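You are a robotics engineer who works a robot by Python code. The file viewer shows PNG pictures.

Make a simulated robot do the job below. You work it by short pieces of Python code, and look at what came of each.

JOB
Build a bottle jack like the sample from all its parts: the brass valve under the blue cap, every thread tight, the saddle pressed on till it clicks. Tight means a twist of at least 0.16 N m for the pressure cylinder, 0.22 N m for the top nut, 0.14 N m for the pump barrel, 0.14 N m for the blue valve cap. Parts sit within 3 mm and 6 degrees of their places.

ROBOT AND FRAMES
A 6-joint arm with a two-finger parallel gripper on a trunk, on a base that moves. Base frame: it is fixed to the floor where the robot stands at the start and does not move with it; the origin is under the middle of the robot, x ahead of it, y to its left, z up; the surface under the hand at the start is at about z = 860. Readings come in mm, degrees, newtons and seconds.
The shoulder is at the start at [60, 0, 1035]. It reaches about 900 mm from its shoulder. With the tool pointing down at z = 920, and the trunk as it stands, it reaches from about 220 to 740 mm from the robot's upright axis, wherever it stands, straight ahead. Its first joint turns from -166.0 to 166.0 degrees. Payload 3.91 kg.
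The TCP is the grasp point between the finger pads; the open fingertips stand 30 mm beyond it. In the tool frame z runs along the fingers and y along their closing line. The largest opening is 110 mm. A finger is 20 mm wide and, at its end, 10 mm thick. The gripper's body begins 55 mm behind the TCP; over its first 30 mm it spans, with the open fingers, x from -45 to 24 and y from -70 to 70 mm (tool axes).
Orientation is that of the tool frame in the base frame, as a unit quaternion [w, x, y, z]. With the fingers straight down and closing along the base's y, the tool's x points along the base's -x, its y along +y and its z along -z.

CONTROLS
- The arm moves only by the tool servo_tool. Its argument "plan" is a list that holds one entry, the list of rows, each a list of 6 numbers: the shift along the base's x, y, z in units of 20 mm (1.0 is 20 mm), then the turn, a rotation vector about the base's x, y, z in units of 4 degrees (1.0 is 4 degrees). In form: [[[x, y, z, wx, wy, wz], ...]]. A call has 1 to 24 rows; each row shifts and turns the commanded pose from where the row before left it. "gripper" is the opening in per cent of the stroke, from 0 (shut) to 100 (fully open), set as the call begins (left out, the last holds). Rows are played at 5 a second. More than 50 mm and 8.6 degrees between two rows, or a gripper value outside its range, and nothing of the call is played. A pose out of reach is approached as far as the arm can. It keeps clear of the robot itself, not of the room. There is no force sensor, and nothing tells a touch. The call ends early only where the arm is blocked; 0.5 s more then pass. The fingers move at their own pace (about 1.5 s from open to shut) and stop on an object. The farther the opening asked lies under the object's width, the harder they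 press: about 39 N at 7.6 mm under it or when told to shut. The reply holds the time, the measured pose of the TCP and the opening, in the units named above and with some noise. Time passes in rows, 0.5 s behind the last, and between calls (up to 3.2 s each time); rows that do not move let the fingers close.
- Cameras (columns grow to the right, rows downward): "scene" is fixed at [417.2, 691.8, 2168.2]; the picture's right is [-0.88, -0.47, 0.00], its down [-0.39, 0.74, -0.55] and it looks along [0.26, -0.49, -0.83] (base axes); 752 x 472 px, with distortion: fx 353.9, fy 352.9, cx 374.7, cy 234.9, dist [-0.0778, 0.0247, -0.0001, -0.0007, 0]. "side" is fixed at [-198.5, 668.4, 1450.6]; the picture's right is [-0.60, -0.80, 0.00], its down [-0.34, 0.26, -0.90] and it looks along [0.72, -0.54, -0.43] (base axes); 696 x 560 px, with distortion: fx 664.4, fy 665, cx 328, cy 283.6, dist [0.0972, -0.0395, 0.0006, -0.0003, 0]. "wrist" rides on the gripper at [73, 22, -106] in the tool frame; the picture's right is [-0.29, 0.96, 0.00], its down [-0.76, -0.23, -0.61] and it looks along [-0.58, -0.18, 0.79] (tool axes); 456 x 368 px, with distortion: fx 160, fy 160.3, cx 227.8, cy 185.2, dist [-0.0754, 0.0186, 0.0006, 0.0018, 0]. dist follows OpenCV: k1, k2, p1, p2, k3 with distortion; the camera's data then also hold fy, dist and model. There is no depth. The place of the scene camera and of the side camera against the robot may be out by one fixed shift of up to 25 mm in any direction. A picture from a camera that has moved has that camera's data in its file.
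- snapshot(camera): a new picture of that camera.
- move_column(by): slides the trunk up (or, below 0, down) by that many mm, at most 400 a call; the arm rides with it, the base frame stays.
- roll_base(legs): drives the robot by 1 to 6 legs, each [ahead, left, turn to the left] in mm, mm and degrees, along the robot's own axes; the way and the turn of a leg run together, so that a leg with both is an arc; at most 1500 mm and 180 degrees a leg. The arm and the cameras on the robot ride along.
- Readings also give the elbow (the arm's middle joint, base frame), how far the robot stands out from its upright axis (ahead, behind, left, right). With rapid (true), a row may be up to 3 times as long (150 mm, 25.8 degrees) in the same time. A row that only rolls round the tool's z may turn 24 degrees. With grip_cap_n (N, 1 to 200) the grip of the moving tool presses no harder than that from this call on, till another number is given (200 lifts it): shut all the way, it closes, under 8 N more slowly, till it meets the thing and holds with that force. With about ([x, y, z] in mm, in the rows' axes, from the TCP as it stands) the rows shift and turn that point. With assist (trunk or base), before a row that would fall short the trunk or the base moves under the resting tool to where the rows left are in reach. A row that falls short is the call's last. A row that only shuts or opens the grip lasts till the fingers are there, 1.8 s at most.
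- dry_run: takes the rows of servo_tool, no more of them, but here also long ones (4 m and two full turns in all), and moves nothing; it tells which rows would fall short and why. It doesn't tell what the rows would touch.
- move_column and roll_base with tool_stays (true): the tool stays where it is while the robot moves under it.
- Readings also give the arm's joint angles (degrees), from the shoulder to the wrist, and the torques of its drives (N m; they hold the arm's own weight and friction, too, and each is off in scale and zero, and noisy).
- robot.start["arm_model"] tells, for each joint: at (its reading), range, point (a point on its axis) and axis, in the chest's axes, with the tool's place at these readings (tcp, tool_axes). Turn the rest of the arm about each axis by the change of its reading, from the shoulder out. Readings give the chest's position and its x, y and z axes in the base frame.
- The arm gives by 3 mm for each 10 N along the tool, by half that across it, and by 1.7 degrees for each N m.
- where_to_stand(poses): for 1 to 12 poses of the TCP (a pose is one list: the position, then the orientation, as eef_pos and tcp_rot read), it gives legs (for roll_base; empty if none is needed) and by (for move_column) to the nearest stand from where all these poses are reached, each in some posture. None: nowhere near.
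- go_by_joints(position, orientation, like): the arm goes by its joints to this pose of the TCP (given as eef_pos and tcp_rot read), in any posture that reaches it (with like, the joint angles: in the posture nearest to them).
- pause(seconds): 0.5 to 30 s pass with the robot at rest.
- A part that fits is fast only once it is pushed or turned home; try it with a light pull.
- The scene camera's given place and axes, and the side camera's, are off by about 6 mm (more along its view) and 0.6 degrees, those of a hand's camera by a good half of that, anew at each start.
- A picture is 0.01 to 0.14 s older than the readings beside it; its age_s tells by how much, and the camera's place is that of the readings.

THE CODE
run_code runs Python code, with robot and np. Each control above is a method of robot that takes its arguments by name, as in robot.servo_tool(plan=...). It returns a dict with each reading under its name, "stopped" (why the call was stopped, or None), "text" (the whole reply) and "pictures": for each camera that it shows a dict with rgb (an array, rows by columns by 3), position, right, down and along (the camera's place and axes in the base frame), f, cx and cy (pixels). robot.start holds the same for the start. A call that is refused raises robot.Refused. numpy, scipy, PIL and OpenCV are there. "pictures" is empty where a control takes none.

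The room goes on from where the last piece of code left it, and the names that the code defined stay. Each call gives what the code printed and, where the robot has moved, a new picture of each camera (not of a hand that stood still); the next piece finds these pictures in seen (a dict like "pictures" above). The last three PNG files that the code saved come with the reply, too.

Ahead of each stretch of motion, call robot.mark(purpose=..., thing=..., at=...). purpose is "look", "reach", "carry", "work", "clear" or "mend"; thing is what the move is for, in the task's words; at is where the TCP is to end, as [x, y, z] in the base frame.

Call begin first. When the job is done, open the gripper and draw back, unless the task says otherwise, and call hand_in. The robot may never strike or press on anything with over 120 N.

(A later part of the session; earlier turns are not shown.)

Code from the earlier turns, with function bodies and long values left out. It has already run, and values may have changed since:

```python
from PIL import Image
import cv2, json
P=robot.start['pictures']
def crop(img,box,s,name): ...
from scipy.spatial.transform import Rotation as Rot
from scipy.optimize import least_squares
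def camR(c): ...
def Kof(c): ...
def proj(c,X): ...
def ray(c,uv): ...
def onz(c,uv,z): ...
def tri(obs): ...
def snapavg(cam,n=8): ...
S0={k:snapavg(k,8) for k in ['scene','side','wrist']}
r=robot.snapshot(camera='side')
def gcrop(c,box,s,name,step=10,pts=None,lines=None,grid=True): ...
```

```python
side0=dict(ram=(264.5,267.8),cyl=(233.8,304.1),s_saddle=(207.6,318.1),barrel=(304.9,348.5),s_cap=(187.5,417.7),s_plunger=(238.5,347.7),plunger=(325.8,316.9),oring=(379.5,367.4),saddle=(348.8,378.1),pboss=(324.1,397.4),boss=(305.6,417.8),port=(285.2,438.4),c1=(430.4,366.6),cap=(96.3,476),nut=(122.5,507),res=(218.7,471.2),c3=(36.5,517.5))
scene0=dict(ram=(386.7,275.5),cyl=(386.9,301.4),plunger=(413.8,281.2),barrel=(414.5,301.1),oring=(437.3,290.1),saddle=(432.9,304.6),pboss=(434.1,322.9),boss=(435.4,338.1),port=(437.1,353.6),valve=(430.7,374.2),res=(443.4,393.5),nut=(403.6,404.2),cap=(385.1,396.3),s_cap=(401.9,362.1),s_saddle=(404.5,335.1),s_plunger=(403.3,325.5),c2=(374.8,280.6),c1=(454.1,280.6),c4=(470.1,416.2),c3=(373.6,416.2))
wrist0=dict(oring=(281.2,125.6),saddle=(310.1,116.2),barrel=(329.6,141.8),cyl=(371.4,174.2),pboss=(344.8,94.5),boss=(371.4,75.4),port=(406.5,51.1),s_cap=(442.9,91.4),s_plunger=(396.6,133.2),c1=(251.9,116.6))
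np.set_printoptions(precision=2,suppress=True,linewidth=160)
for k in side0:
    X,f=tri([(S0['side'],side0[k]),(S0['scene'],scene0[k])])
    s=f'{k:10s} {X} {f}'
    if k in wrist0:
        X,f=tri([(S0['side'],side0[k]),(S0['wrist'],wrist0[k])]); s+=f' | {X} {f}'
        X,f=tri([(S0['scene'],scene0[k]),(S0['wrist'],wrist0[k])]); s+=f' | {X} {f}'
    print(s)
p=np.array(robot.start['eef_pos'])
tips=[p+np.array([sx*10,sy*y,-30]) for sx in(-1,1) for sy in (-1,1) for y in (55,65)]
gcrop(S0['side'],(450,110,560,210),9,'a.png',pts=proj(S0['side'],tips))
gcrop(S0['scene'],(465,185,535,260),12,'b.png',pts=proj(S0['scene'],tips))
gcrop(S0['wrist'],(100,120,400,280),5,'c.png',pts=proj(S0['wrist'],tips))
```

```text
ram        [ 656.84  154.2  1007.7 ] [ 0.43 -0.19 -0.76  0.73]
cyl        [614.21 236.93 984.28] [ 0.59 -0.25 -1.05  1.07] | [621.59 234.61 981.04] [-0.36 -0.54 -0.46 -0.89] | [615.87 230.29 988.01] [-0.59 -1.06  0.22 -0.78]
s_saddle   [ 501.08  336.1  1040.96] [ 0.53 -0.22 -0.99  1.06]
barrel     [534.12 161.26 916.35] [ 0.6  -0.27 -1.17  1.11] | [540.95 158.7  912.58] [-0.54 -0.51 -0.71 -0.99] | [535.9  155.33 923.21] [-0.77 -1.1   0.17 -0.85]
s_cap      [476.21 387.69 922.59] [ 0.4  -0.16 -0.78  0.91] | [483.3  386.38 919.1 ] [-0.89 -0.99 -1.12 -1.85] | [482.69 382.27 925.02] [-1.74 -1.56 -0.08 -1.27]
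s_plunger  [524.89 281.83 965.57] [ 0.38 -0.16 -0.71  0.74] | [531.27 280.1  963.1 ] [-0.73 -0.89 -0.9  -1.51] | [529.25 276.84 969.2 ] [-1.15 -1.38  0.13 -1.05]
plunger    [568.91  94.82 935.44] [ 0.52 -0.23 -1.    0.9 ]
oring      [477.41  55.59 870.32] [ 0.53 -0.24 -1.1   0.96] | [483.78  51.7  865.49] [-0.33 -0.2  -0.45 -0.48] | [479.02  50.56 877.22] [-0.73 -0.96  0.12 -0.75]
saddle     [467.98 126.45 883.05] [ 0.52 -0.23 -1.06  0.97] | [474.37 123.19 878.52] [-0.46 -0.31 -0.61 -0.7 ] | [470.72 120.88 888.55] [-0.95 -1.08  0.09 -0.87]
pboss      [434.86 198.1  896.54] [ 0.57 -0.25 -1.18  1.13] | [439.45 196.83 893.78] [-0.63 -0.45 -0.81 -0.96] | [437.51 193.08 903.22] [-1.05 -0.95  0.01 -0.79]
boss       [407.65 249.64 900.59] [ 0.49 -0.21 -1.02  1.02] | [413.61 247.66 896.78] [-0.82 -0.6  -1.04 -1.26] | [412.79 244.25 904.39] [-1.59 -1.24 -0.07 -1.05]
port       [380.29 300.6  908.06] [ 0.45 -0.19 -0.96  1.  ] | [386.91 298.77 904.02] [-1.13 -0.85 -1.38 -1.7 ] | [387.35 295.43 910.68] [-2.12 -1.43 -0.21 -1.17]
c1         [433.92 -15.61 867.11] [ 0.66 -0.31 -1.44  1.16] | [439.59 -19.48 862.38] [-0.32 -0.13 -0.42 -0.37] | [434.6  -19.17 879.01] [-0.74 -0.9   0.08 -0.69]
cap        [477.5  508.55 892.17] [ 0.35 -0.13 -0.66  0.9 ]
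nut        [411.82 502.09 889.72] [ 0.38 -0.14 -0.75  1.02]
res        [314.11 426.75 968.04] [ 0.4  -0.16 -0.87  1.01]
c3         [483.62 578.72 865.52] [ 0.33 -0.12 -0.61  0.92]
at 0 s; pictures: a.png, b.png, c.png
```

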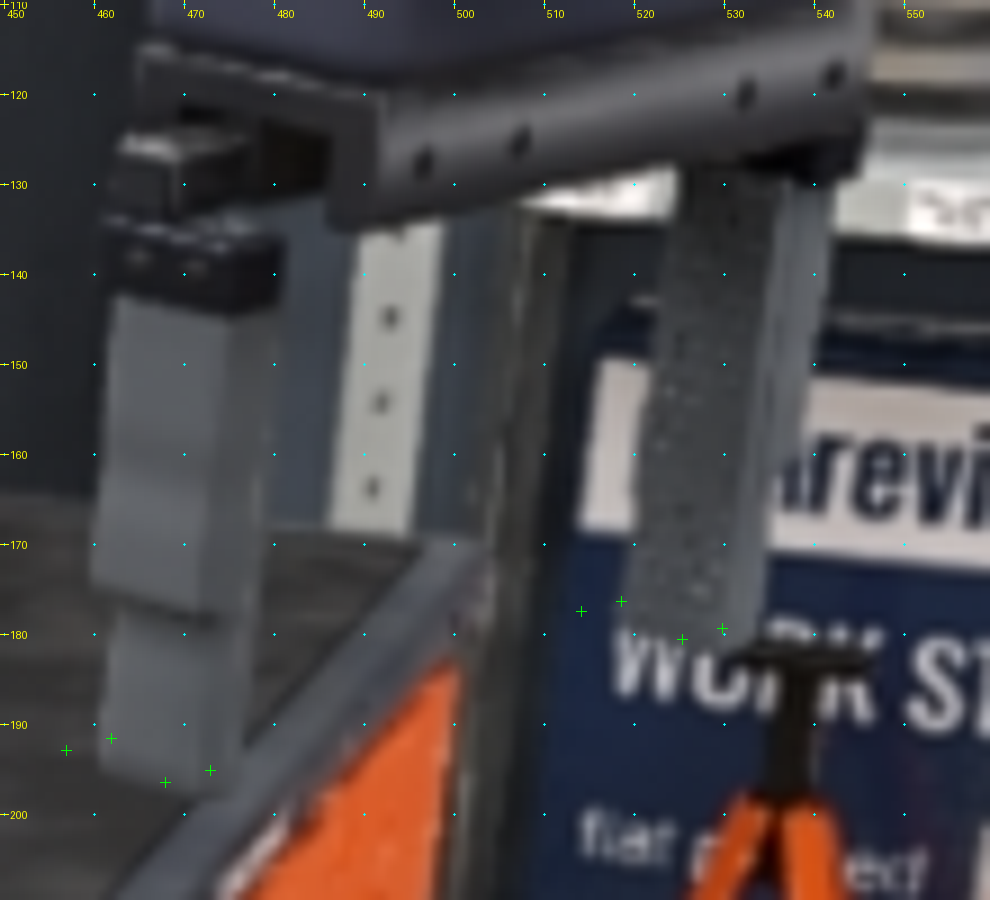

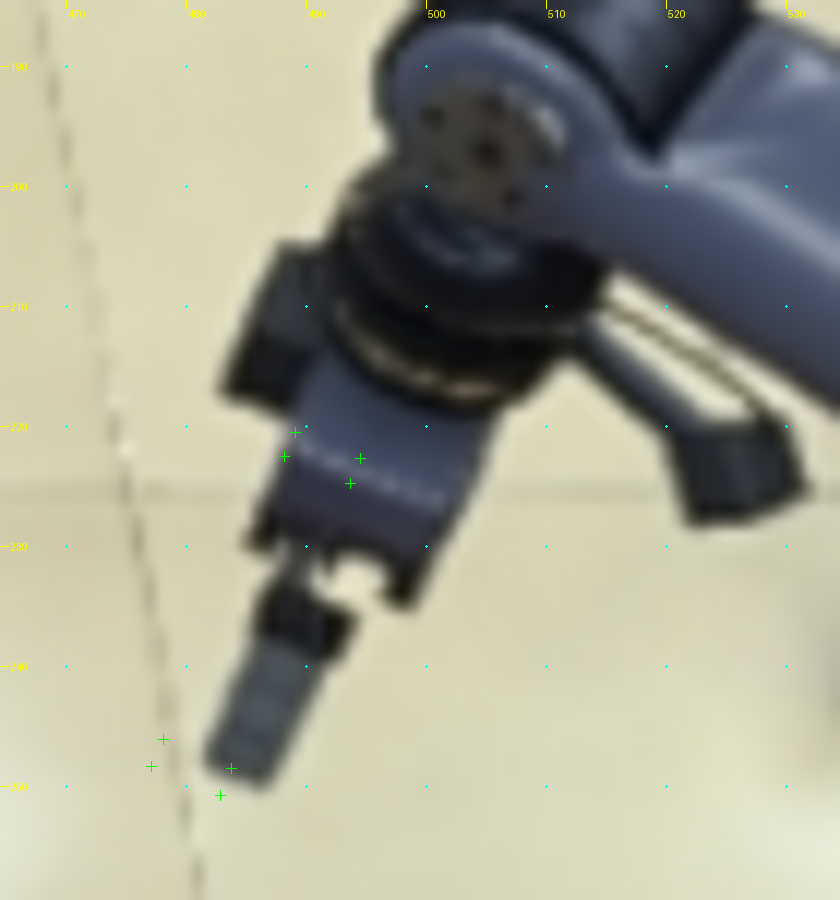

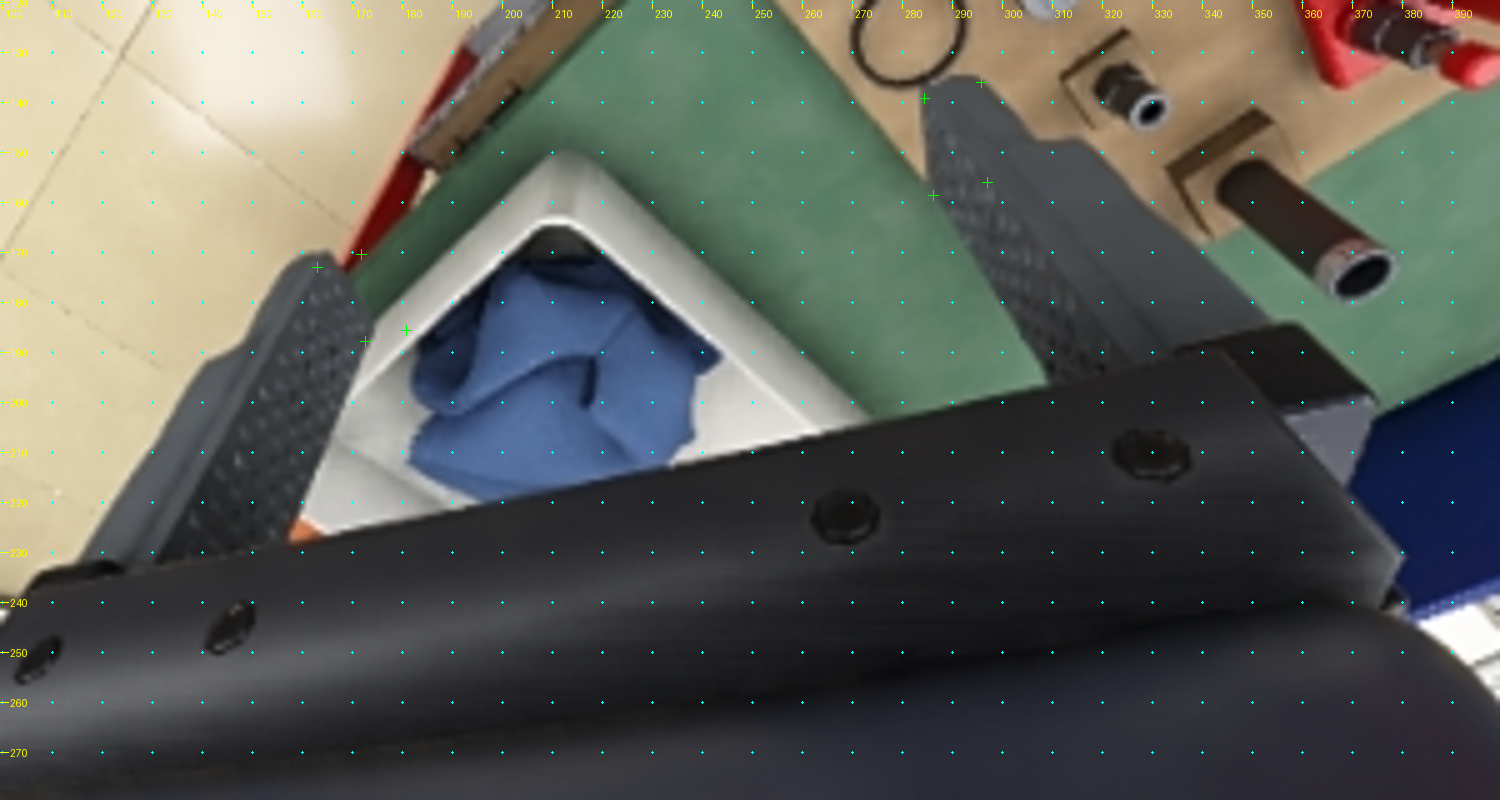

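```python
for i in range(8):
    r=robot.pause(seconds=0.5)
    w=robot.snapshot(camera='wrist')['pictures']['wrist']
    print(r['t'],r['eef_pos'],r['tcp_rot'],r['gripper_width'],r['joint angles'],r['joint torques'],r['chest position'],w['position'],np.array(w['along'])*100)
print(r['text'])
print([m for m in dir(robot) if not m.startswith('_')])
```

```text
0.5 [392.1, -70.5, 1198.3] [0.0, 0.0, 1.0, 0.0] 110.1 [12.1, 4.9, 0.0, 79.4, 0.0, 95.7, -12.1] [-0.35, -7.2, -0.03, -7.09, 0.01, 0.06, -0.05] [-0.7, 0.3, 1034.8] [ 318.1  -47.6 1302.4] [ 58.11 -17.68 -79.43]
1.0 [392.1, -70.5, 1198.3] [0.0, 0.0, 1.0, 0.0] 110.1 [12.1, 4.9, 0.0, 79.4, 0.0, 95.7, -12.1] [-0.13, -7.22, -0.14, -7.47, -0.02, 0.03, -0.03] [-0.7, 0.3, 1034.8] [ 318.1  -47.7 1302.3] [ 58.1  -17.68 -79.44]
1.5 [392.1, -70.5, 1198.3] [0.0, 0.0, 1.0, 0.0] 110.1 [12.1, 4.9, 0.0, 79.4, 0.0, 95.7, -12.1] [-0.04, -6.96, 0.02, -7.47, -0.04, 0.04, -0.04] [-0.7, 0.3, 1034.8] [ 318.1  -47.7 1302.3] [ 58.1  -17.68 -79.44]
2.0 [392.1, -70.5, 1198.3] [0.0, 0.0, 1.0, 0.0] 110.1 [12.1, 4.9, 0.0, 79.4, 0.0, 95.7, -12.1] [-0.12, -7.07, 0.17, -7.24, 0.01, 0.06, -0.03] [-0.7, 0.3, 1034.8] [ 318.1  -47.7 1302.3] [ 58.1  -17.67 -79.44]
2.5 [392.1, -70.5, 1198.3] [0.0, 0.0, 1.0, 0.0] 110.1 [12.1, 4.9, 0.0, 79.4, 0.0, 95.7, -12.1] [-0.07, -7.26, 0.0, -7.55, -0.04, 0.05, -0.04] [-0.7, 0.3, 1034.8] [ 318.1  -47.7 1302.3] [ 58.1  -17.68 -79.44]
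3.1 [392.1, -70.5, 1198.3] [0.0, 0.0, 1.0, 0.0] 110.1 [12.1, 4.9, 0.0, 79.4, 0.0, 95.7, -12.1] [-0.14, -6.82, 0.09, -7.06, 0.01, 0.05, -0.04] [-0.7, 0.3, 1034.8] [ 318.1  -47.7 1302.3] [ 58.1  -17.68 -79.44]
3.6 [392.1, -70.5, 1198.3] [0.0, 0.0, 1.0, 0.0] 110.1 [12.1, 4.9, 0.0, 79.4, 0.0, 95.7, -12.1] [-0.24, -6.83, -0.05, -7.34, -0.01, 0.04, 0.02] [-0.7, 0.3, 1034.8] [ 318.1  -47.7 1302.3] [ 58.1  -17.68 -79.44]
4.1 [392.1, -70.5, 1198.3] [0.0, 0.0, 1.0, 0.0] 110.1 [12.1, 4.9, 0.0, 79.4, 0.0, 95.7, -12.1] [-0.17, -7.39, 0.09, -7.33, -0.05, 0.11, -0.02] [-0.7, 0.3, 1034.8] [ 318.1  -47.7 1302.3] [ 58.1  -17.68 -79.44]
t: 4.1
eef_pos: [392.1, -70.5, 1198.3]
tcp_rot: [0.0, 0.0, 1.0, 0.0]
gripper_width: 110.1
joint angles: [12.1, 4.9, 0.0, 79.4, 0.0, 95.7, -12.1]
joint torques: [-0.17, -7.39, 0.09, -7.33, -0.05, 0.11, -0.02]
elbow: [59.1, -1.3, 1402.1]
trunk travel left (down, up): [-475.0, 115.0]
robot x, y, heading: [3.8, 0.8, 0.2]
stands out: [437.0, 296.0, 296.0, 296.0]
chest position: [-0.7, 0.3, 1034.8]
chest axes: [[1.0, 0.0, -0.0002], [0.0, 1.0, -0.0004], [0.0002, 0.0004, 1.0]]
['Refused', 'start']
at 4 s; pictures: scene, wrist, side
```

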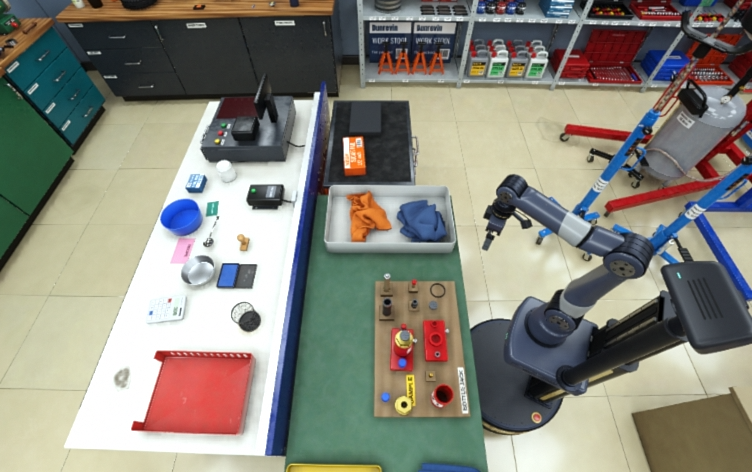

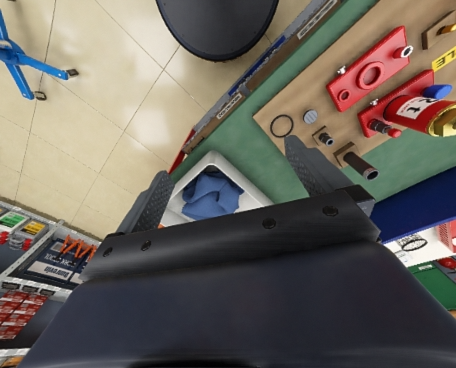

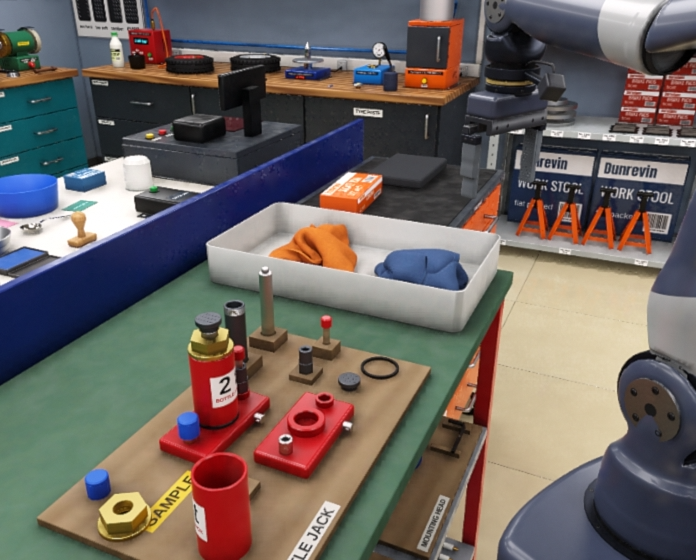

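```python
R0=np.diag([-1.,1,-1])
def Rz(a): return Rot.from_euler('z',a,degrees=True).as_matrix()
def Rtool(psi): return Rz(psi)@R0
def quat(Rm):
    q=Rot.from_matrix(Rm).as_quat(); return [q[3],q[0],q[1],q[2]]
def Rq(q): return Rot.from_quat([q[1],q[2],q[3],q[0]]).as_matrix()
CMD=dict(p=np.array(robot.start['eef_pos'],float),psi=0.0)
LOG=[]; VIEWS={}
def yaw_of(Rm,near=0):
    a=np.degrees(np.arctan2(-Rm[1,0],-Rm[0,0])); return a+360*round((near-a)/360)
def report(r):
    Rm=Rq(r['tcp_rot'])
    print(f"t={r['t']} pos={np.array(r['eef_pos'])} cmd={CMD['p']} psi={yaw_of(Rm,CMD['psi']):.2f}/{CMD['psi']:.2f} tilt={np.degrees(Rm[:2,2])} w={r['gripper_width']} stop={r['stopped']}\n   q={r['joint angles']} tau={r['joint torques']} chest={r['chest position']}")
def plan_rows(wps,v=35.,w=8.0,acc=12.,wacc=3.5,blend=25.,start=None):
    # wps: list of (x,y,z,psi); rounded corners, eased start and end; returns poses per row
    P=[np.r_[CMD['p'],CMD['psi']] if start is None else np.array(start,float)]+[np.array(a,float) for a in wps]
    pts=[P[0]]
    for i in range(1,len(P)-1):
        a,b,c=P[i-1],P[i],P[i+1]
        la=np.linalg.norm((b-a)[:3]); lc=np.linalg.norm((c-b)[:3])
        if la<1e-6 or lc<1e-6: pts.append(b); continue
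        ra=min(blend,la*.5); rc=min(blend,lc*.5)
        s=b+(a-b)*ra/la; e=b+(c-b)*rc/lc
        for t in np.linspace(0,1,12): pts.append((1-t)**2*s+2*t*(1-t)*b+t*t*e)
    pts.append(P[-1]); pts=np.array(pts)
    d=np.diff(pts,axis=0); L=np.maximum(np.linalg.norm(d[:,:3],axis=1)/v,np.abs(d[:,3])/w)
    S=np.r_[0,np.cumsum(L)]; T=S[-1]
    if T<1e-9: return np.array([P[-1]])
    na=max(min(v/acc,3),1)
    n=int(np.ceil(T+na-1)) if T>na else int(np.ceil(2*np.sqrt(T*na)-1))
    n=max(n,1)
    while True:
        k=np.arange(n); sp=np.minimum(1,np.minimum((k+1)/na,(n-k)/na))
        if sp.sum()>=T-1e-9: break
        n+=1
    s=np.cumsum(sp)/sp.sum()*T
    return np.stack([np.interp(s,S,pts[:,j]) for j in range(4)],1)
def to_rows(poses):
    d=np.diff(np.vstack([np.r_[CMD['p'],CMD['psi']],poses]),axis=0)
    return [[a[0]/20,a[1]/20,a[2]/20,0.,0.,a[3]/4] for a in d.tolist()]
def play(poses,grip=None,quiet=False,**kw):
    poses=np.array(poses,float)
    nch=int(np.ceil(len(poses)/24))
    for ch in np.array_split(poses,nch):
        a=dict(plan=[to_rows(ch)],**kw)
        if grip is not None: a['gripper']=float(np.clip(grip/110*100,0,100))
        r=robot.servo_tool(**a)
        CMD['p']=ch[-1,:3].copy(); CMD['psi']=float(ch[-1,3])
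        LOG.append(dict(cmd=ch[-1].copy(),r={k:v for k,v in r.items() if k!='pictures'}))
        if r['stopped']: print('STOPPED',r['text']); break
    if not quiet: report(r)
    globals()['last']=r
    return r
def go(wps,grip=None,v=35.,w=8.0,blend=25.,acc=12.,**kw):
    return play(plan_rows(wps,v=v,w=w,blend=blend,acc=acc),grip=grip,**kw)
def keep(name,n=6):
    V=dict(wrist=snapavg('wrist',n),side=snapavg('side',2),scene=snapavg('scene',2),r=LOG[-1]['r'] if LOG else None,cmd=np.r_[CMD['p'],CMD['psi']])
    for k in('wrist','side','scene'): V[k].pop('all')
    VIEWS[name]=V
    r=V['r']; c=V['wrist']
    print(name,'cam in tool',Rq(r['tcp_rot']).T@(c['position']-np.array(r['eef_pos'])))
    return V
VIEWS['v0']=dict(wrist=S0['wrist'],side=S0['side'],scene=S0['scene'],r={k:v for k,v in robot.start.items() if k!='pictures'},cmd=np.r_[CMD['p'],0])
ps=plan_rows([(455,30,1065,45)])
print(ps); print(robot.dry_run(plan=[to_rows(ps)])['text'])
robot.mark(purpose='reach',thing='O-ring seal',at=[482,52,898])
r=play(ps,grip=74)
print(r['text'])
V=keep('v1')
gcrop(V['wrist'],(0,0,456,260),3,'a.png',step=20)
```

```text
[[ 395.66  -64.81 1190.75    2.55]
 [ 402.78  -53.43 1175.66    7.64]
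 [ 413.17  -36.84 1153.66   15.07]
 [ 423.55  -20.25 1131.65   22.5 ]
 [ 433.93   -3.66 1109.64   29.93]
 [ 444.32   12.93 1087.64   37.36]
 [ 451.44   24.31 1072.55   42.45]
 [ 455.     30.   1065.     45.  ]]
every row is in reach
t=6.6 pos=[ 454.2   32.1 1067. ] cmd=[ 455.   30. 1065.] psi=44.92/45.00 tilt=[-0.06 -0.15] w=74.5 stop=None
   q=[-4.5, 17.3, 0.0, 88.4, -0.1, 74.3, -40.5] tau=[-0.31, -10.5, 0.08, -6.56, 0.0, 0.11, -0.02] chest=[-0.4, 0.4, 1034.8]
t: 6.6
eef_pos: [454.2, 32.1, 1067.0]
tcp_rot: [-0.001, -0.382, 0.924, -0.001]
gripper_width: 74.5
joint angles: [-4.5, 17.3, 0.0, 88.4, -0.1, 74.3, -40.5]
joint torques: [-0.31, -10.5, 0.08, -6.56, 0.0, 0.11, -0.02]
elbow: [140.3, 6.3, 1390.4]
joints allow a turn about the tool's z of: [210.0, -130.0]
trunk travel left (down, up): [-475.0, 115.0]
robot x, y, heading: [3.8, 0.8, 0.2]
stands out: [511.0, 296.0, 296.0, 296.0]
chest position: [-0.4, 0.4, 1034.8]
chest axes: [[1.0, 0.0, -0.0005], [0.0, 1.0, -0.0005], [0.0005, 0.0005, 1.0]]
v1 cam in tool [  73.14   21.57 -104.63]
at 7 s; pictures: scene, wrist, side, a.png
```

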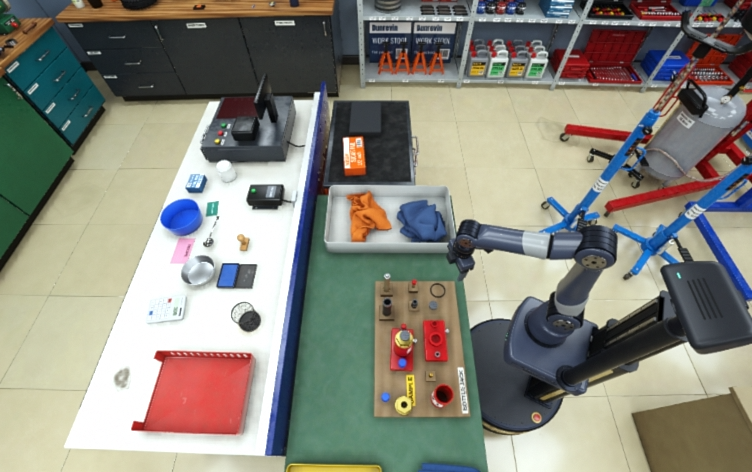

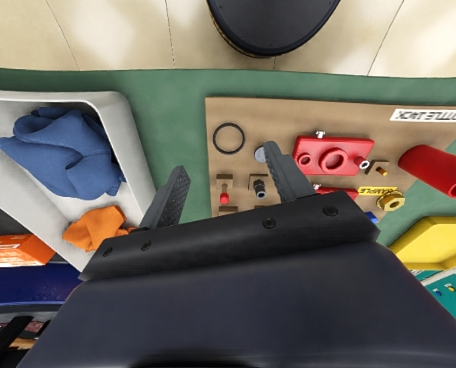

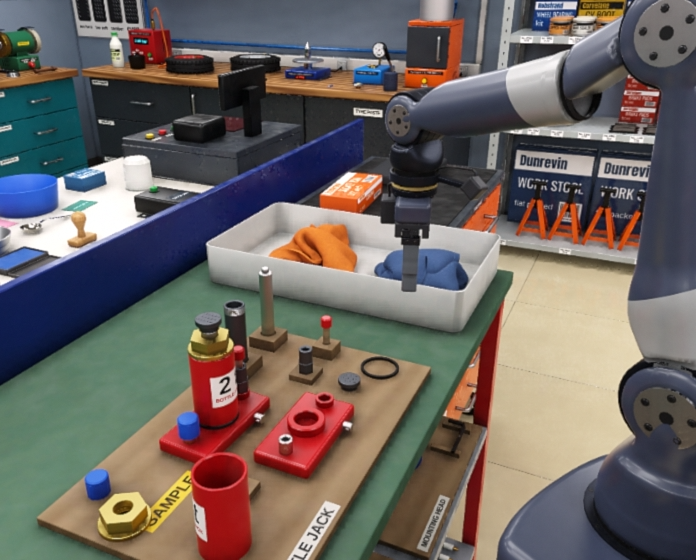

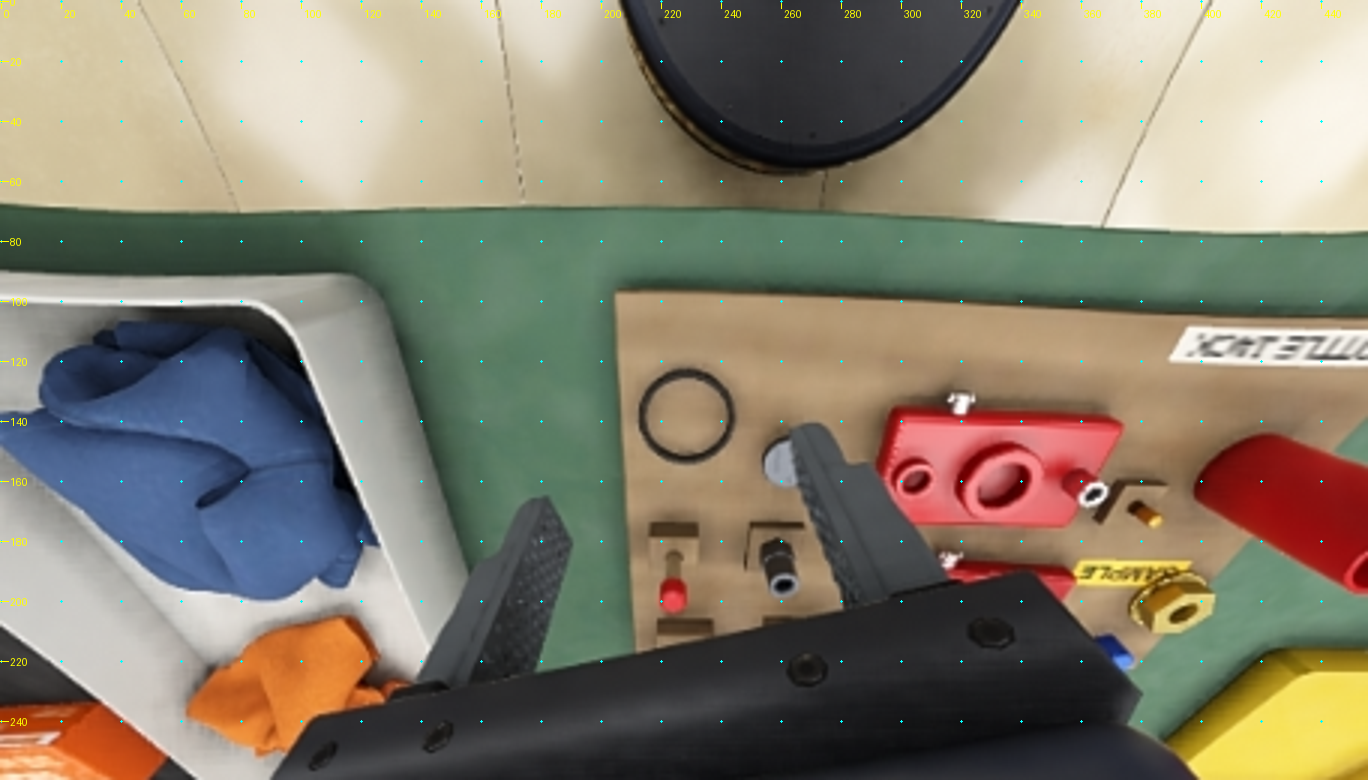

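```python
r=go([(481,52,960,72)])
V=keep('v2')
gcrop(V['wrist'],(100,40,456,240),4,'a.png',step=20)
def tcp_from_cam(c,m=np.array([73,22,-106.])):
    Rc=camR(c).T   # cam->base
    Rt=Rc@RCT.T
    return c['position']-Rt@m,Rt
RCT=R0.T@camR(S0['wrist']).T  # cam->tool
for k,V in VIEWS.items():
    p,Rt=tcp_from_cam(V['wrist'])
    print(k,V['cmd'],p-V['cmd'][:3],np.array(V['r']['eef_pos'])-V['cmd'][:3],yaw_of(Rt),np.degrees(Rt[:2,2]),V['r']['tcp_rot'])
print(RCT.T*100)
```

```text
t=8.2 pos=[479.6  51.2 960.3] cmd=[481.  52. 960.] psi=72.02/72.00 tilt=[-0.03 -0.16] w=74.5 stop=None
   q=[-7.0, 29.2, 0.0, 92.2, -0.1, 58.7, -65.0] tau=[-0.57, -12.82, 0.21, -6.02, -0.08, 0.03, 0.02] chest=[0.7, 1.0, 1035.6]
v2 cam in tool [  71.56   21.3  -104.71]
v0 [ 392.1  -70.5 1198.3    0. ] [-1.   0.8 -2. ] [0. 0. 0.] -2.2258283252859248e-14 [ 0. -0.] [0.0, 0.0, 1.0, 0.0]
v1 [ 455.   30. 1065.   45.] [-0.45  1.93  0.8 ] [-0.8  2.1  2. ] 45.076991110929065 [ 0.06 -0.12] [-0.001, -0.382, 0.924, -0.001]
v2 [481.  52. 960.  72.] [-0.26  0.66 -0.8 ] [-1.4 -0.8  0.3] 72.12031075238133 [ 0.05 -0.03] [-0.001, -0.588, 0.809, -0.001]
[[-29.16  95.65  -0.04]
 [-75.98 -23.19 -60.74]
 [-58.11 -17.68  79.44]]
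at 8 s; pictures: scene, wrist, side, a.png
```

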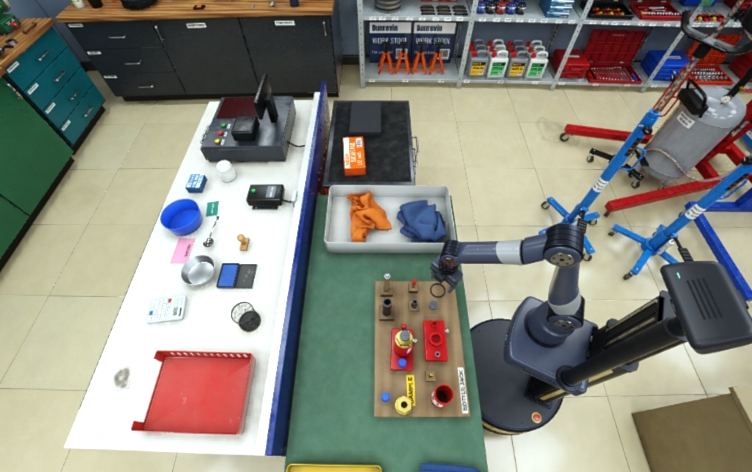

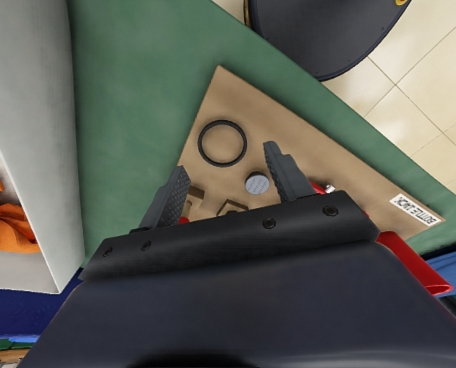

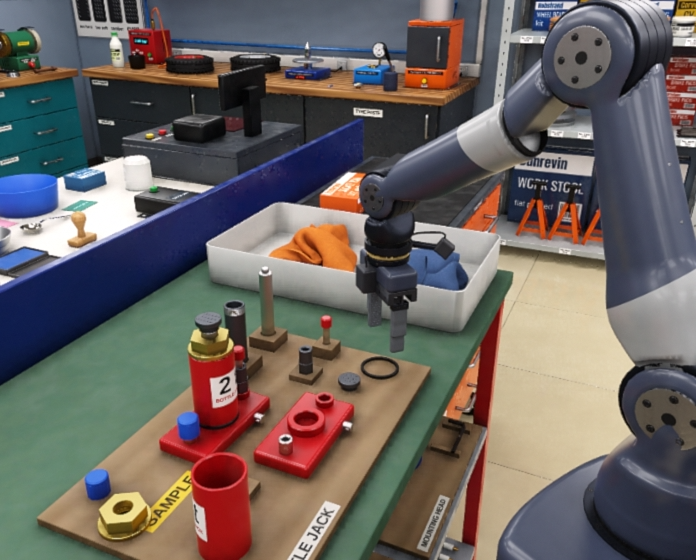

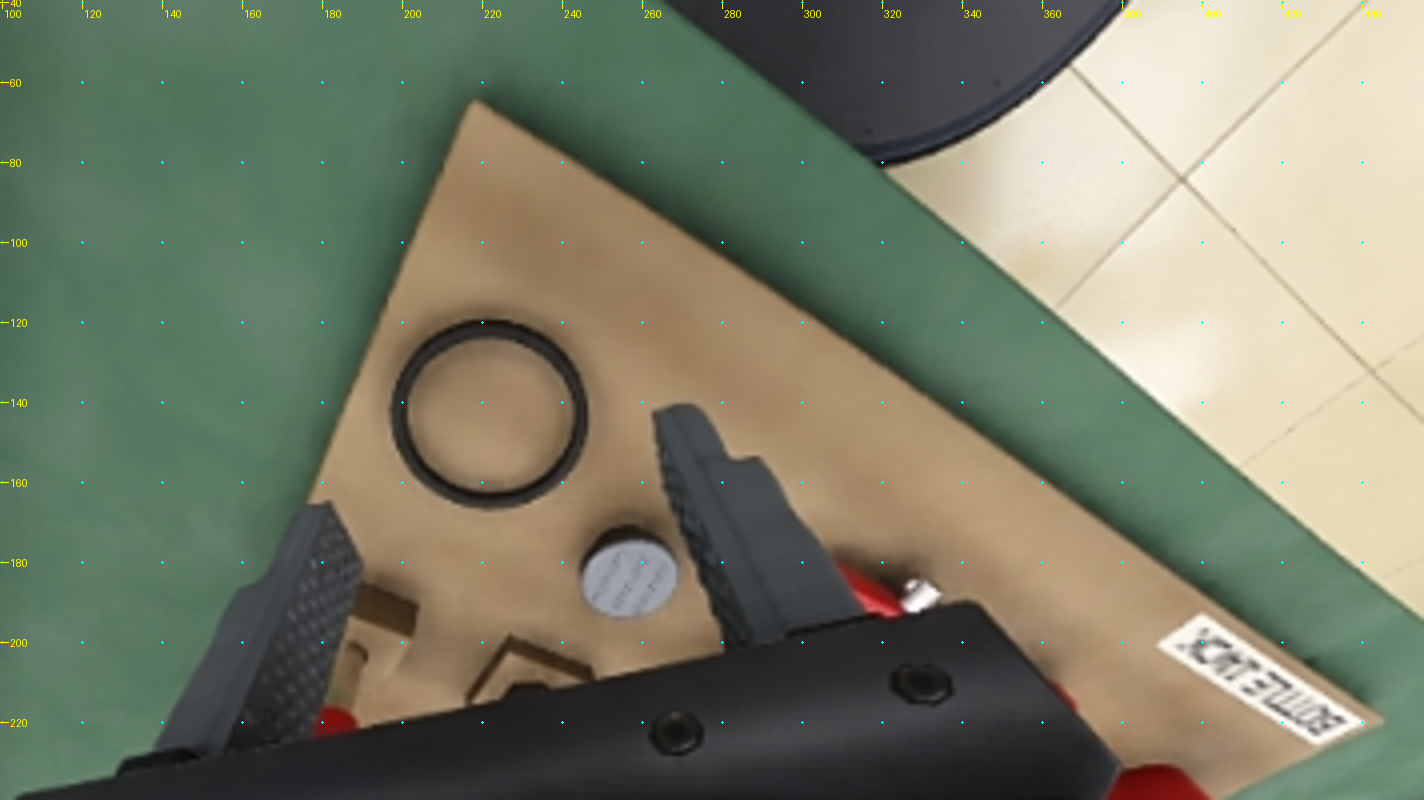

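```python
gcrop(VIEWS['v1']['wrist'],(195,90,456,225),6,'a.png',step=10)
gcrop(VIEWS['v2']['wrist'],(130,110,320,230),8,'b.png',step=10)
im1=gcrop(VIEWS['v1']['side'],(380,190,440,300),8,None)
im2=gcrop(VIEWS['v2']['side'],(350,255,430,365),8,None)
def hcat(ims,name):
    W=sum(i.width for i in ims); H=max(i.height for i in ims); o=Image.new('RGB',(W,H)); x=0
    for i in ims: o.paste(i,(x,0)); x+=i.width
    o.save(name)
hcat([im1,im2],'c.png')
```

```text
at 8 s; pictures: a.png, b.png, c.png
```

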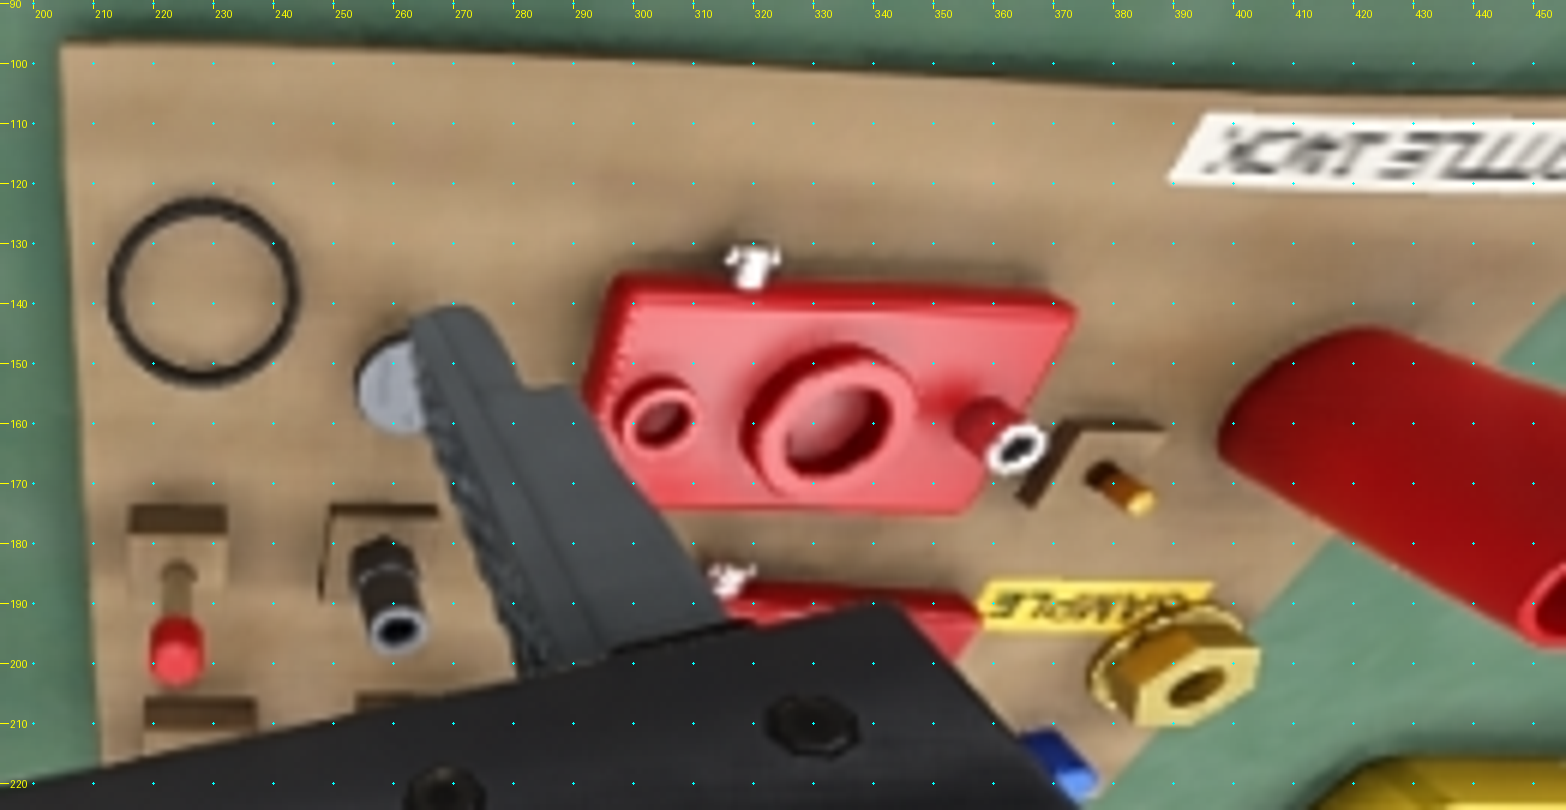

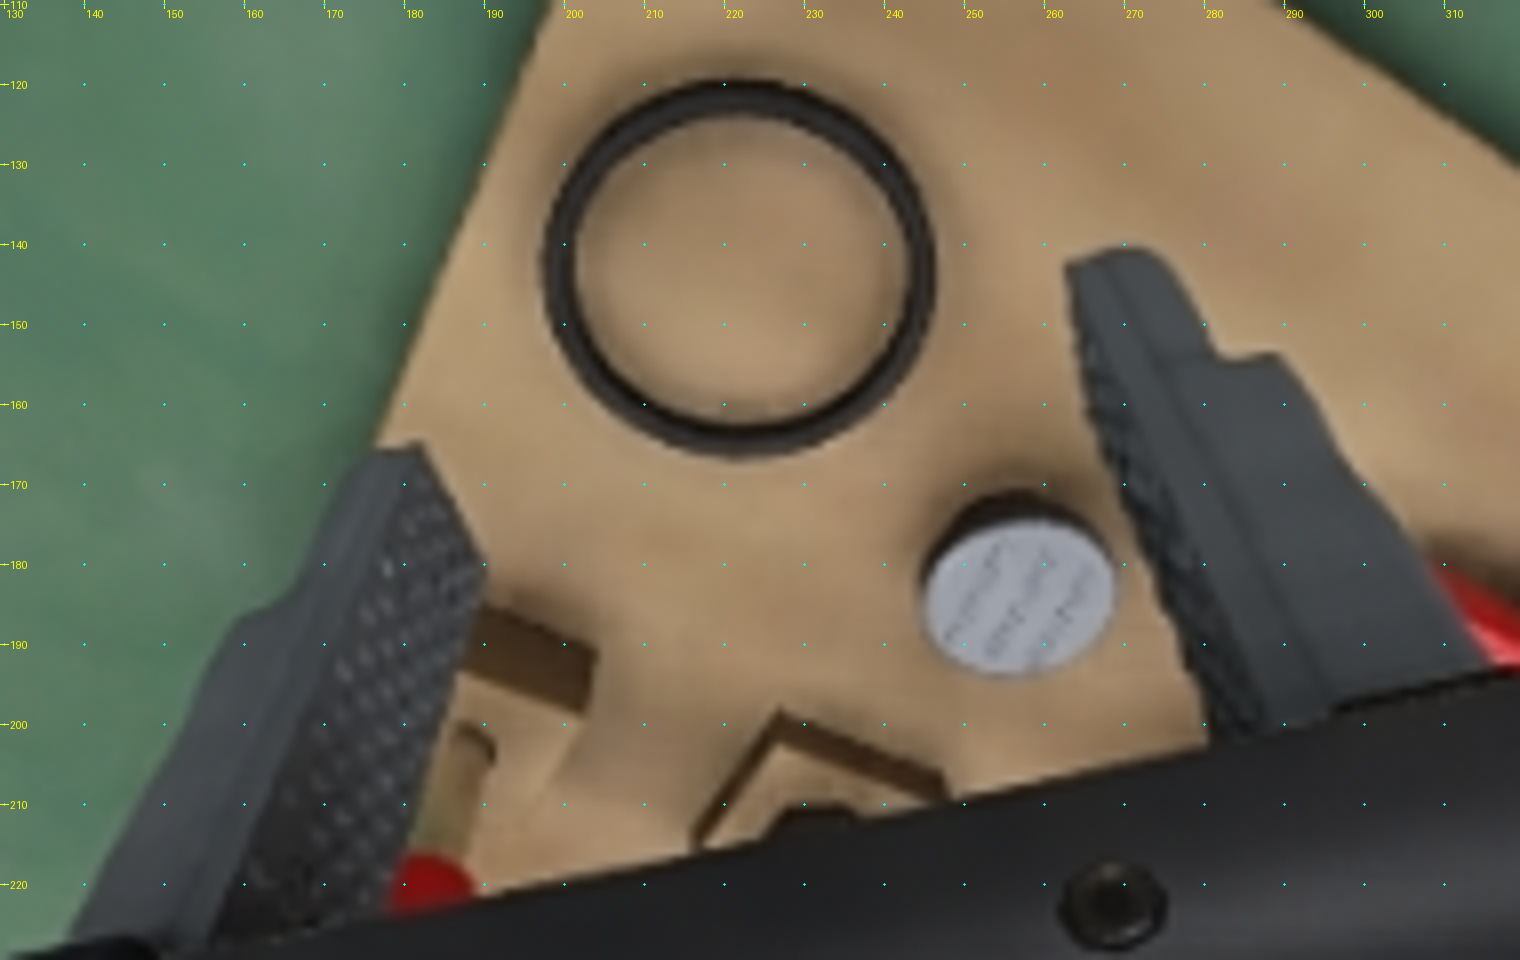

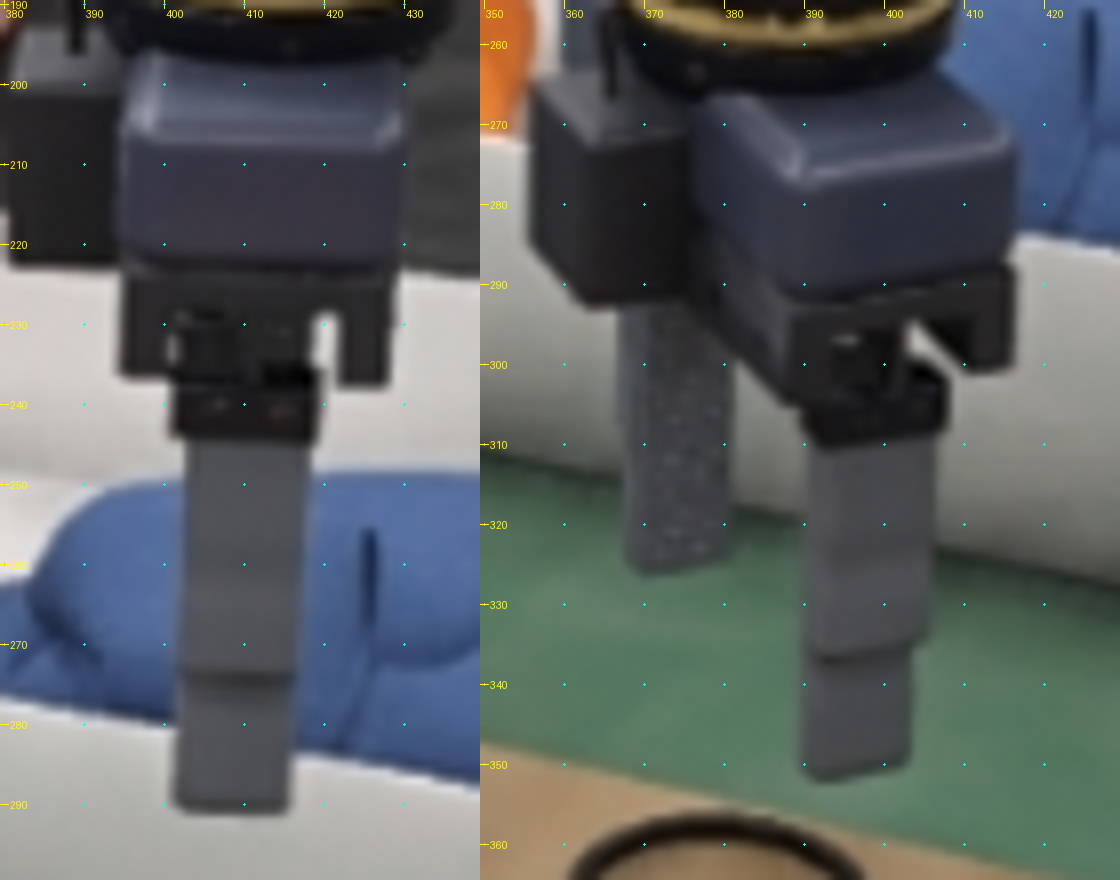

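```python
w1=dict(oring=(228.5,138.2),plunger=(223.8,199.8),barrel=(260.8,194.5),pboss=(304.8,159.3),boss=(334.3,160.8),port=(364,164.2),valve=(384.5,173.2),nut=(393.8,203.8),c1=(204.5,96.7))
w2=dict(oring=(222,143.1),saddle=(257,184.25),c1=(217.75,64.5),c4=(445.5,219.5))
M0=np.array([73,22,-106.])
def corr(c,d):
    # d: shift (cam axes, mm) and turn (cam axes, deg)
    R=camR(c); o=dict(c); o['position']=np.array(c['position'])+R.T@d[:3]
    R2=Rot.from_rotvec(np.radians(d[3:6])).as_matrix()@R
    o['right'],o['down'],o['along']=R2
    return o
PO=[('v0','side',side0),('v0','scene',scene0),('v0','wrist',wrist0),('v1','wrist',w1),('v2','wrist',w2)]
names=sorted(set(k for _,_,o in PO for k in o))
X0={}
for k in names:
    ob=[(VIEWS[v][c],o[k]) for v,c,o in PO if k in o]
    X0[k]=tri(ob)[0] if len(ob)>1 else onz(*ob[0],866)[0]
FO=[('v2','wrist',(1,1,0),(262.75,142.5)),('v2','wrist',(1,-1,0),(182.1,164.75)),('v2','wrist',(-1,-1,0),(190.4,180.9)),
    ('v0','wrist',(1,1,0),(283.7,136.9)),('v0','wrist',(1,-1,0),(165.5,169.9)),('v0','wrist',(-1,-1,0),(174.5,185.1)),
    ('v1','side',(0,1,1),(408.4,291.0)),('v2','side',(0,1,1),(396.8,351.5)),('v2','side',(0,-1,0),(375.3,325.9)),('v0','side',(0,1,1),(466.5,196.4)),('v0','side',(0,-1,0),(524.1,181.0))]
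def unpack(x):
    d=dict(side=x[0:6],scene=x[6:12],wrist=x[12:18]); dm=x[18:21]; fa,ft=x[21:23]; zb=x[23]
    return d,dm,fa,ft,zb,{k:x[24+3*i:27+3*i] for i,k in enumerate(names)}
def res(x,pr=False):
    d,dm,fa,ft,zb,X=unpack(x); out=[]
    for v,cn,o in PO:
        c=corr(VIEWS[v][cn],d[cn]); e=proj(c,[X[k] for k in o])-np.array(list(o.values()))
        if pr: print(v,cn,{k:tuple(np.round(a,2).tolist()) for k,a in zip(o,e)})
        out.append(e.ravel()/.25)
    for v,cn,(sx,sy,outer),uv in FO:
        p,Rt=tcp_from_cam(VIEWS[v]['wrist'],M0+dm); w=VIEWS[v]['r']['gripper_width']
        e=proj(corr(VIEWS[v][cn],d[cn]),p+Rt@np.array([sx*fa,sy*(w/2+outer*ft),30]))[0]-uv
        if pr: print(v,cn,sx,sy,e)
        out.append(e/.4)
    for k in ('c1','c2','c3','c4'): out.append([(X[k][2]-zb)/.3])
    out+= [d['side'][:3]/15,d['side'][3:]/.6,d['scene'][:3]/15,d['scene'][3:]/.6,d['wrist'][:3]/3,d['wrist'][3:]/.4,dm/.3,[(fa-9.5)/1,(ft-9)/1]]
    return np.concatenate(out)
x0=np.r_[np.zeros(21),9.5,9,866,np.concatenate([X0[k] for k in names])]
sol=least_squares(res,x0,loss='soft_l1'); res(sol.x,True)
d,dm,fa,ft,zb,X=unpack(sol.x); sd=np.sqrt(np.diag(np.linalg.inv(sol.jac.T@sol.jac)))
print(d,dm,fa,ft,zb); print(sd[:24])
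for i,k in enumerate(names): print(k,X[k],sd[24+3*i:27+3*i])
```

```text
v0 side {'ram': (-0.07, 0.03), 'cyl': (0.22, 0.12), 's_saddle': (0.05, -0.02), 'barrel': (-0.02, -0.14), 's_cap': (-0.06, -0.02), 's_plunger': (-0.09, 0.04), 'plunger': (0.05, 0.09), 'oring': (0.05, 0.12), 'saddle': (0.01, 0.1), 'pboss': (0.09, 0.06), 'boss': (0.12, 0.1), 'port': (-0.13, -0.07), 'c1': (-0.56, -0.21), 'cap': (-0.01, 0.01), 'nut': (-0.03, -0.07), 'res': (-0.02, 0.01), 'c3': (0.02, 0.02)}
v0 scene {'ram': (0.14, -0.13), 'cyl': (-0.17, 0.15), 'plunger': (0.0, -0.1), 'barrel': (-0.13, 0.18), 'oring': (0.06, -0.12), 'saddle': (-0.0, -0.14), 'pboss': (0.11, 0.26), 'boss': (0.11, -0.04), 'port': (-0.06, -0.19), 'valve': (0.03, 0.01), 'res': (0.05, -0.06), 'nut': (0.04, 0.13), 'cap': (0.03, -0.03), 's_cap': (0.09, -0.04), 's_saddle': (-0.1, 0.11), 's_plunger': (0.25, -0.2), 'c2': (-0.0, 0.0), 'c1': (-0.26, 0.26), 'c4': (-0.2, 0.04), 'c3': (-0.06, 0.02)}
v0 wrist {'oring': (-0.11, 0.13), 'saddle': (-0.07, 0.2), 'barrel': (0.02, 0.02), 'cyl': (0.13, 0.5), 'pboss': (-0.2, 0.38), 'boss': (0.1, -0.06), 'port': (0.04, -0.15), 's_cap': (-0.04, -0.05), 's_plunger': (0.0, 0.02), 'c1': (0.32, -0.11)}
v1 wrist {'oring': (-0.22, -0.21), 'plunger': (0.02, 0.11), 'barrel': (-0.01, -0.27), 'pboss': (0.24, 0.18), 'boss': (-0.15, 0.42), 'port': (-0.13, -0.25), 'valve': (-0.01, 0.02), 'nut': (-0.04, -0.14), 'c1': (0.12, -0.05)}
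v2 wrist {'oring': (0.1, 0.72), 'saddle': (0.1, 0.05), 'c1': (-0.07, -0.38), 'c4': (0.03, -0.1)}
v2 wrist 1 1 [-0.4   0.05]
v2 wrist 1 -1 [0.12 0.16]
v2 wrist -1 -1 [ 0.31 -0.11]
v0 wrist 1 1 [-0.31  0.01]
v0 wrist 1 -1 [-0.12 -0.1 ]
v0 wrist -1 -1 [ 0.24 -0.12]
v1 side 0 1 [-0.07 -0.47]
v2 side 0 1 [0.4  0.04]
v2 side 0 -1 [-0.19 -0.3 ]
v0 side 0 1 [0.26 0.76]
v0 side 0 -1 [ 0.01 -0.39]
{'side': array([-6.63, -6.84, 14.32,  0.16, -0.18, -0.39]), 'scene': array([ 7.52,  0.55, 16.73,  0.02,  0.59, -0.63]), 'wrist': array([ 2.54, -1.92,  8.19,  0.04, -0.68, -0.05])} [ 0.08 -0.33  0.04] 9.458840159759454 9.393029550663362 868.9605759720337
[3.29 3.06 2.51 0.17 0.19 0.11 7.14 6.51 4.14 0.28 0.29 0.2  0.63 0.51 0.65 0.11 0.13 0.12 0.3  0.42 0.3  0.21 0.71 0.88]
barrel [542.01 161.22 918.76] [0.72 0.67 0.88]
boss [417.73 248.68 902.56] [0.69 0.73 0.82]
c1 [442.44 -12.5  868.89] [0.49 0.44 0.87]
c2 [725.17 131.96 868.96] [1.59 1.69 0.93]
c3 [496.03 574.64 868.98] [1.62 1.54 0.92]
c4 [213.18 429.23 869.01] [1.36 1.46 0.88]
cap [489.01 505.   895.53] [1.57 1.36 1.29]
cyl [621.16 235.25 986.32] [1.22 0.97 0.93]
nut [423.79 498.98 893.12] [1.27 1.3  1.01]
oring [486.02  56.11 871.29] [0.5  0.5  0.91]
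pboss [443.59 198.26 899.1 ] [0.68 0.67 0.83]
plunger [576.18  94.76 936.81] [0.8  0.66 0.91]
port [391.8  299.05 909.83] [0.77 0.83 0.81]
ram [ 662.4   153.52 1009.66] [1.64 1.22 1.2 ]
res [326.22 424.34 970.35] [1.37 1.31 1.25]
s_cap [486.31 385.31 925.68] [1.04 1.04 0.89]
s_plunger [533.09 280.35 968.26] [0.95 0.87 0.83]
s_saddle [ 509.07  334.12 1043.63] [1.58 1.2  1.1 ]
saddle [477.28 126.22 884.22] [0.53 0.56 0.75]
valve [383.24 371.37 900.54] [0.95 1.23 1.08]
at 8 s; pictures: none, as the robot has not moved
```

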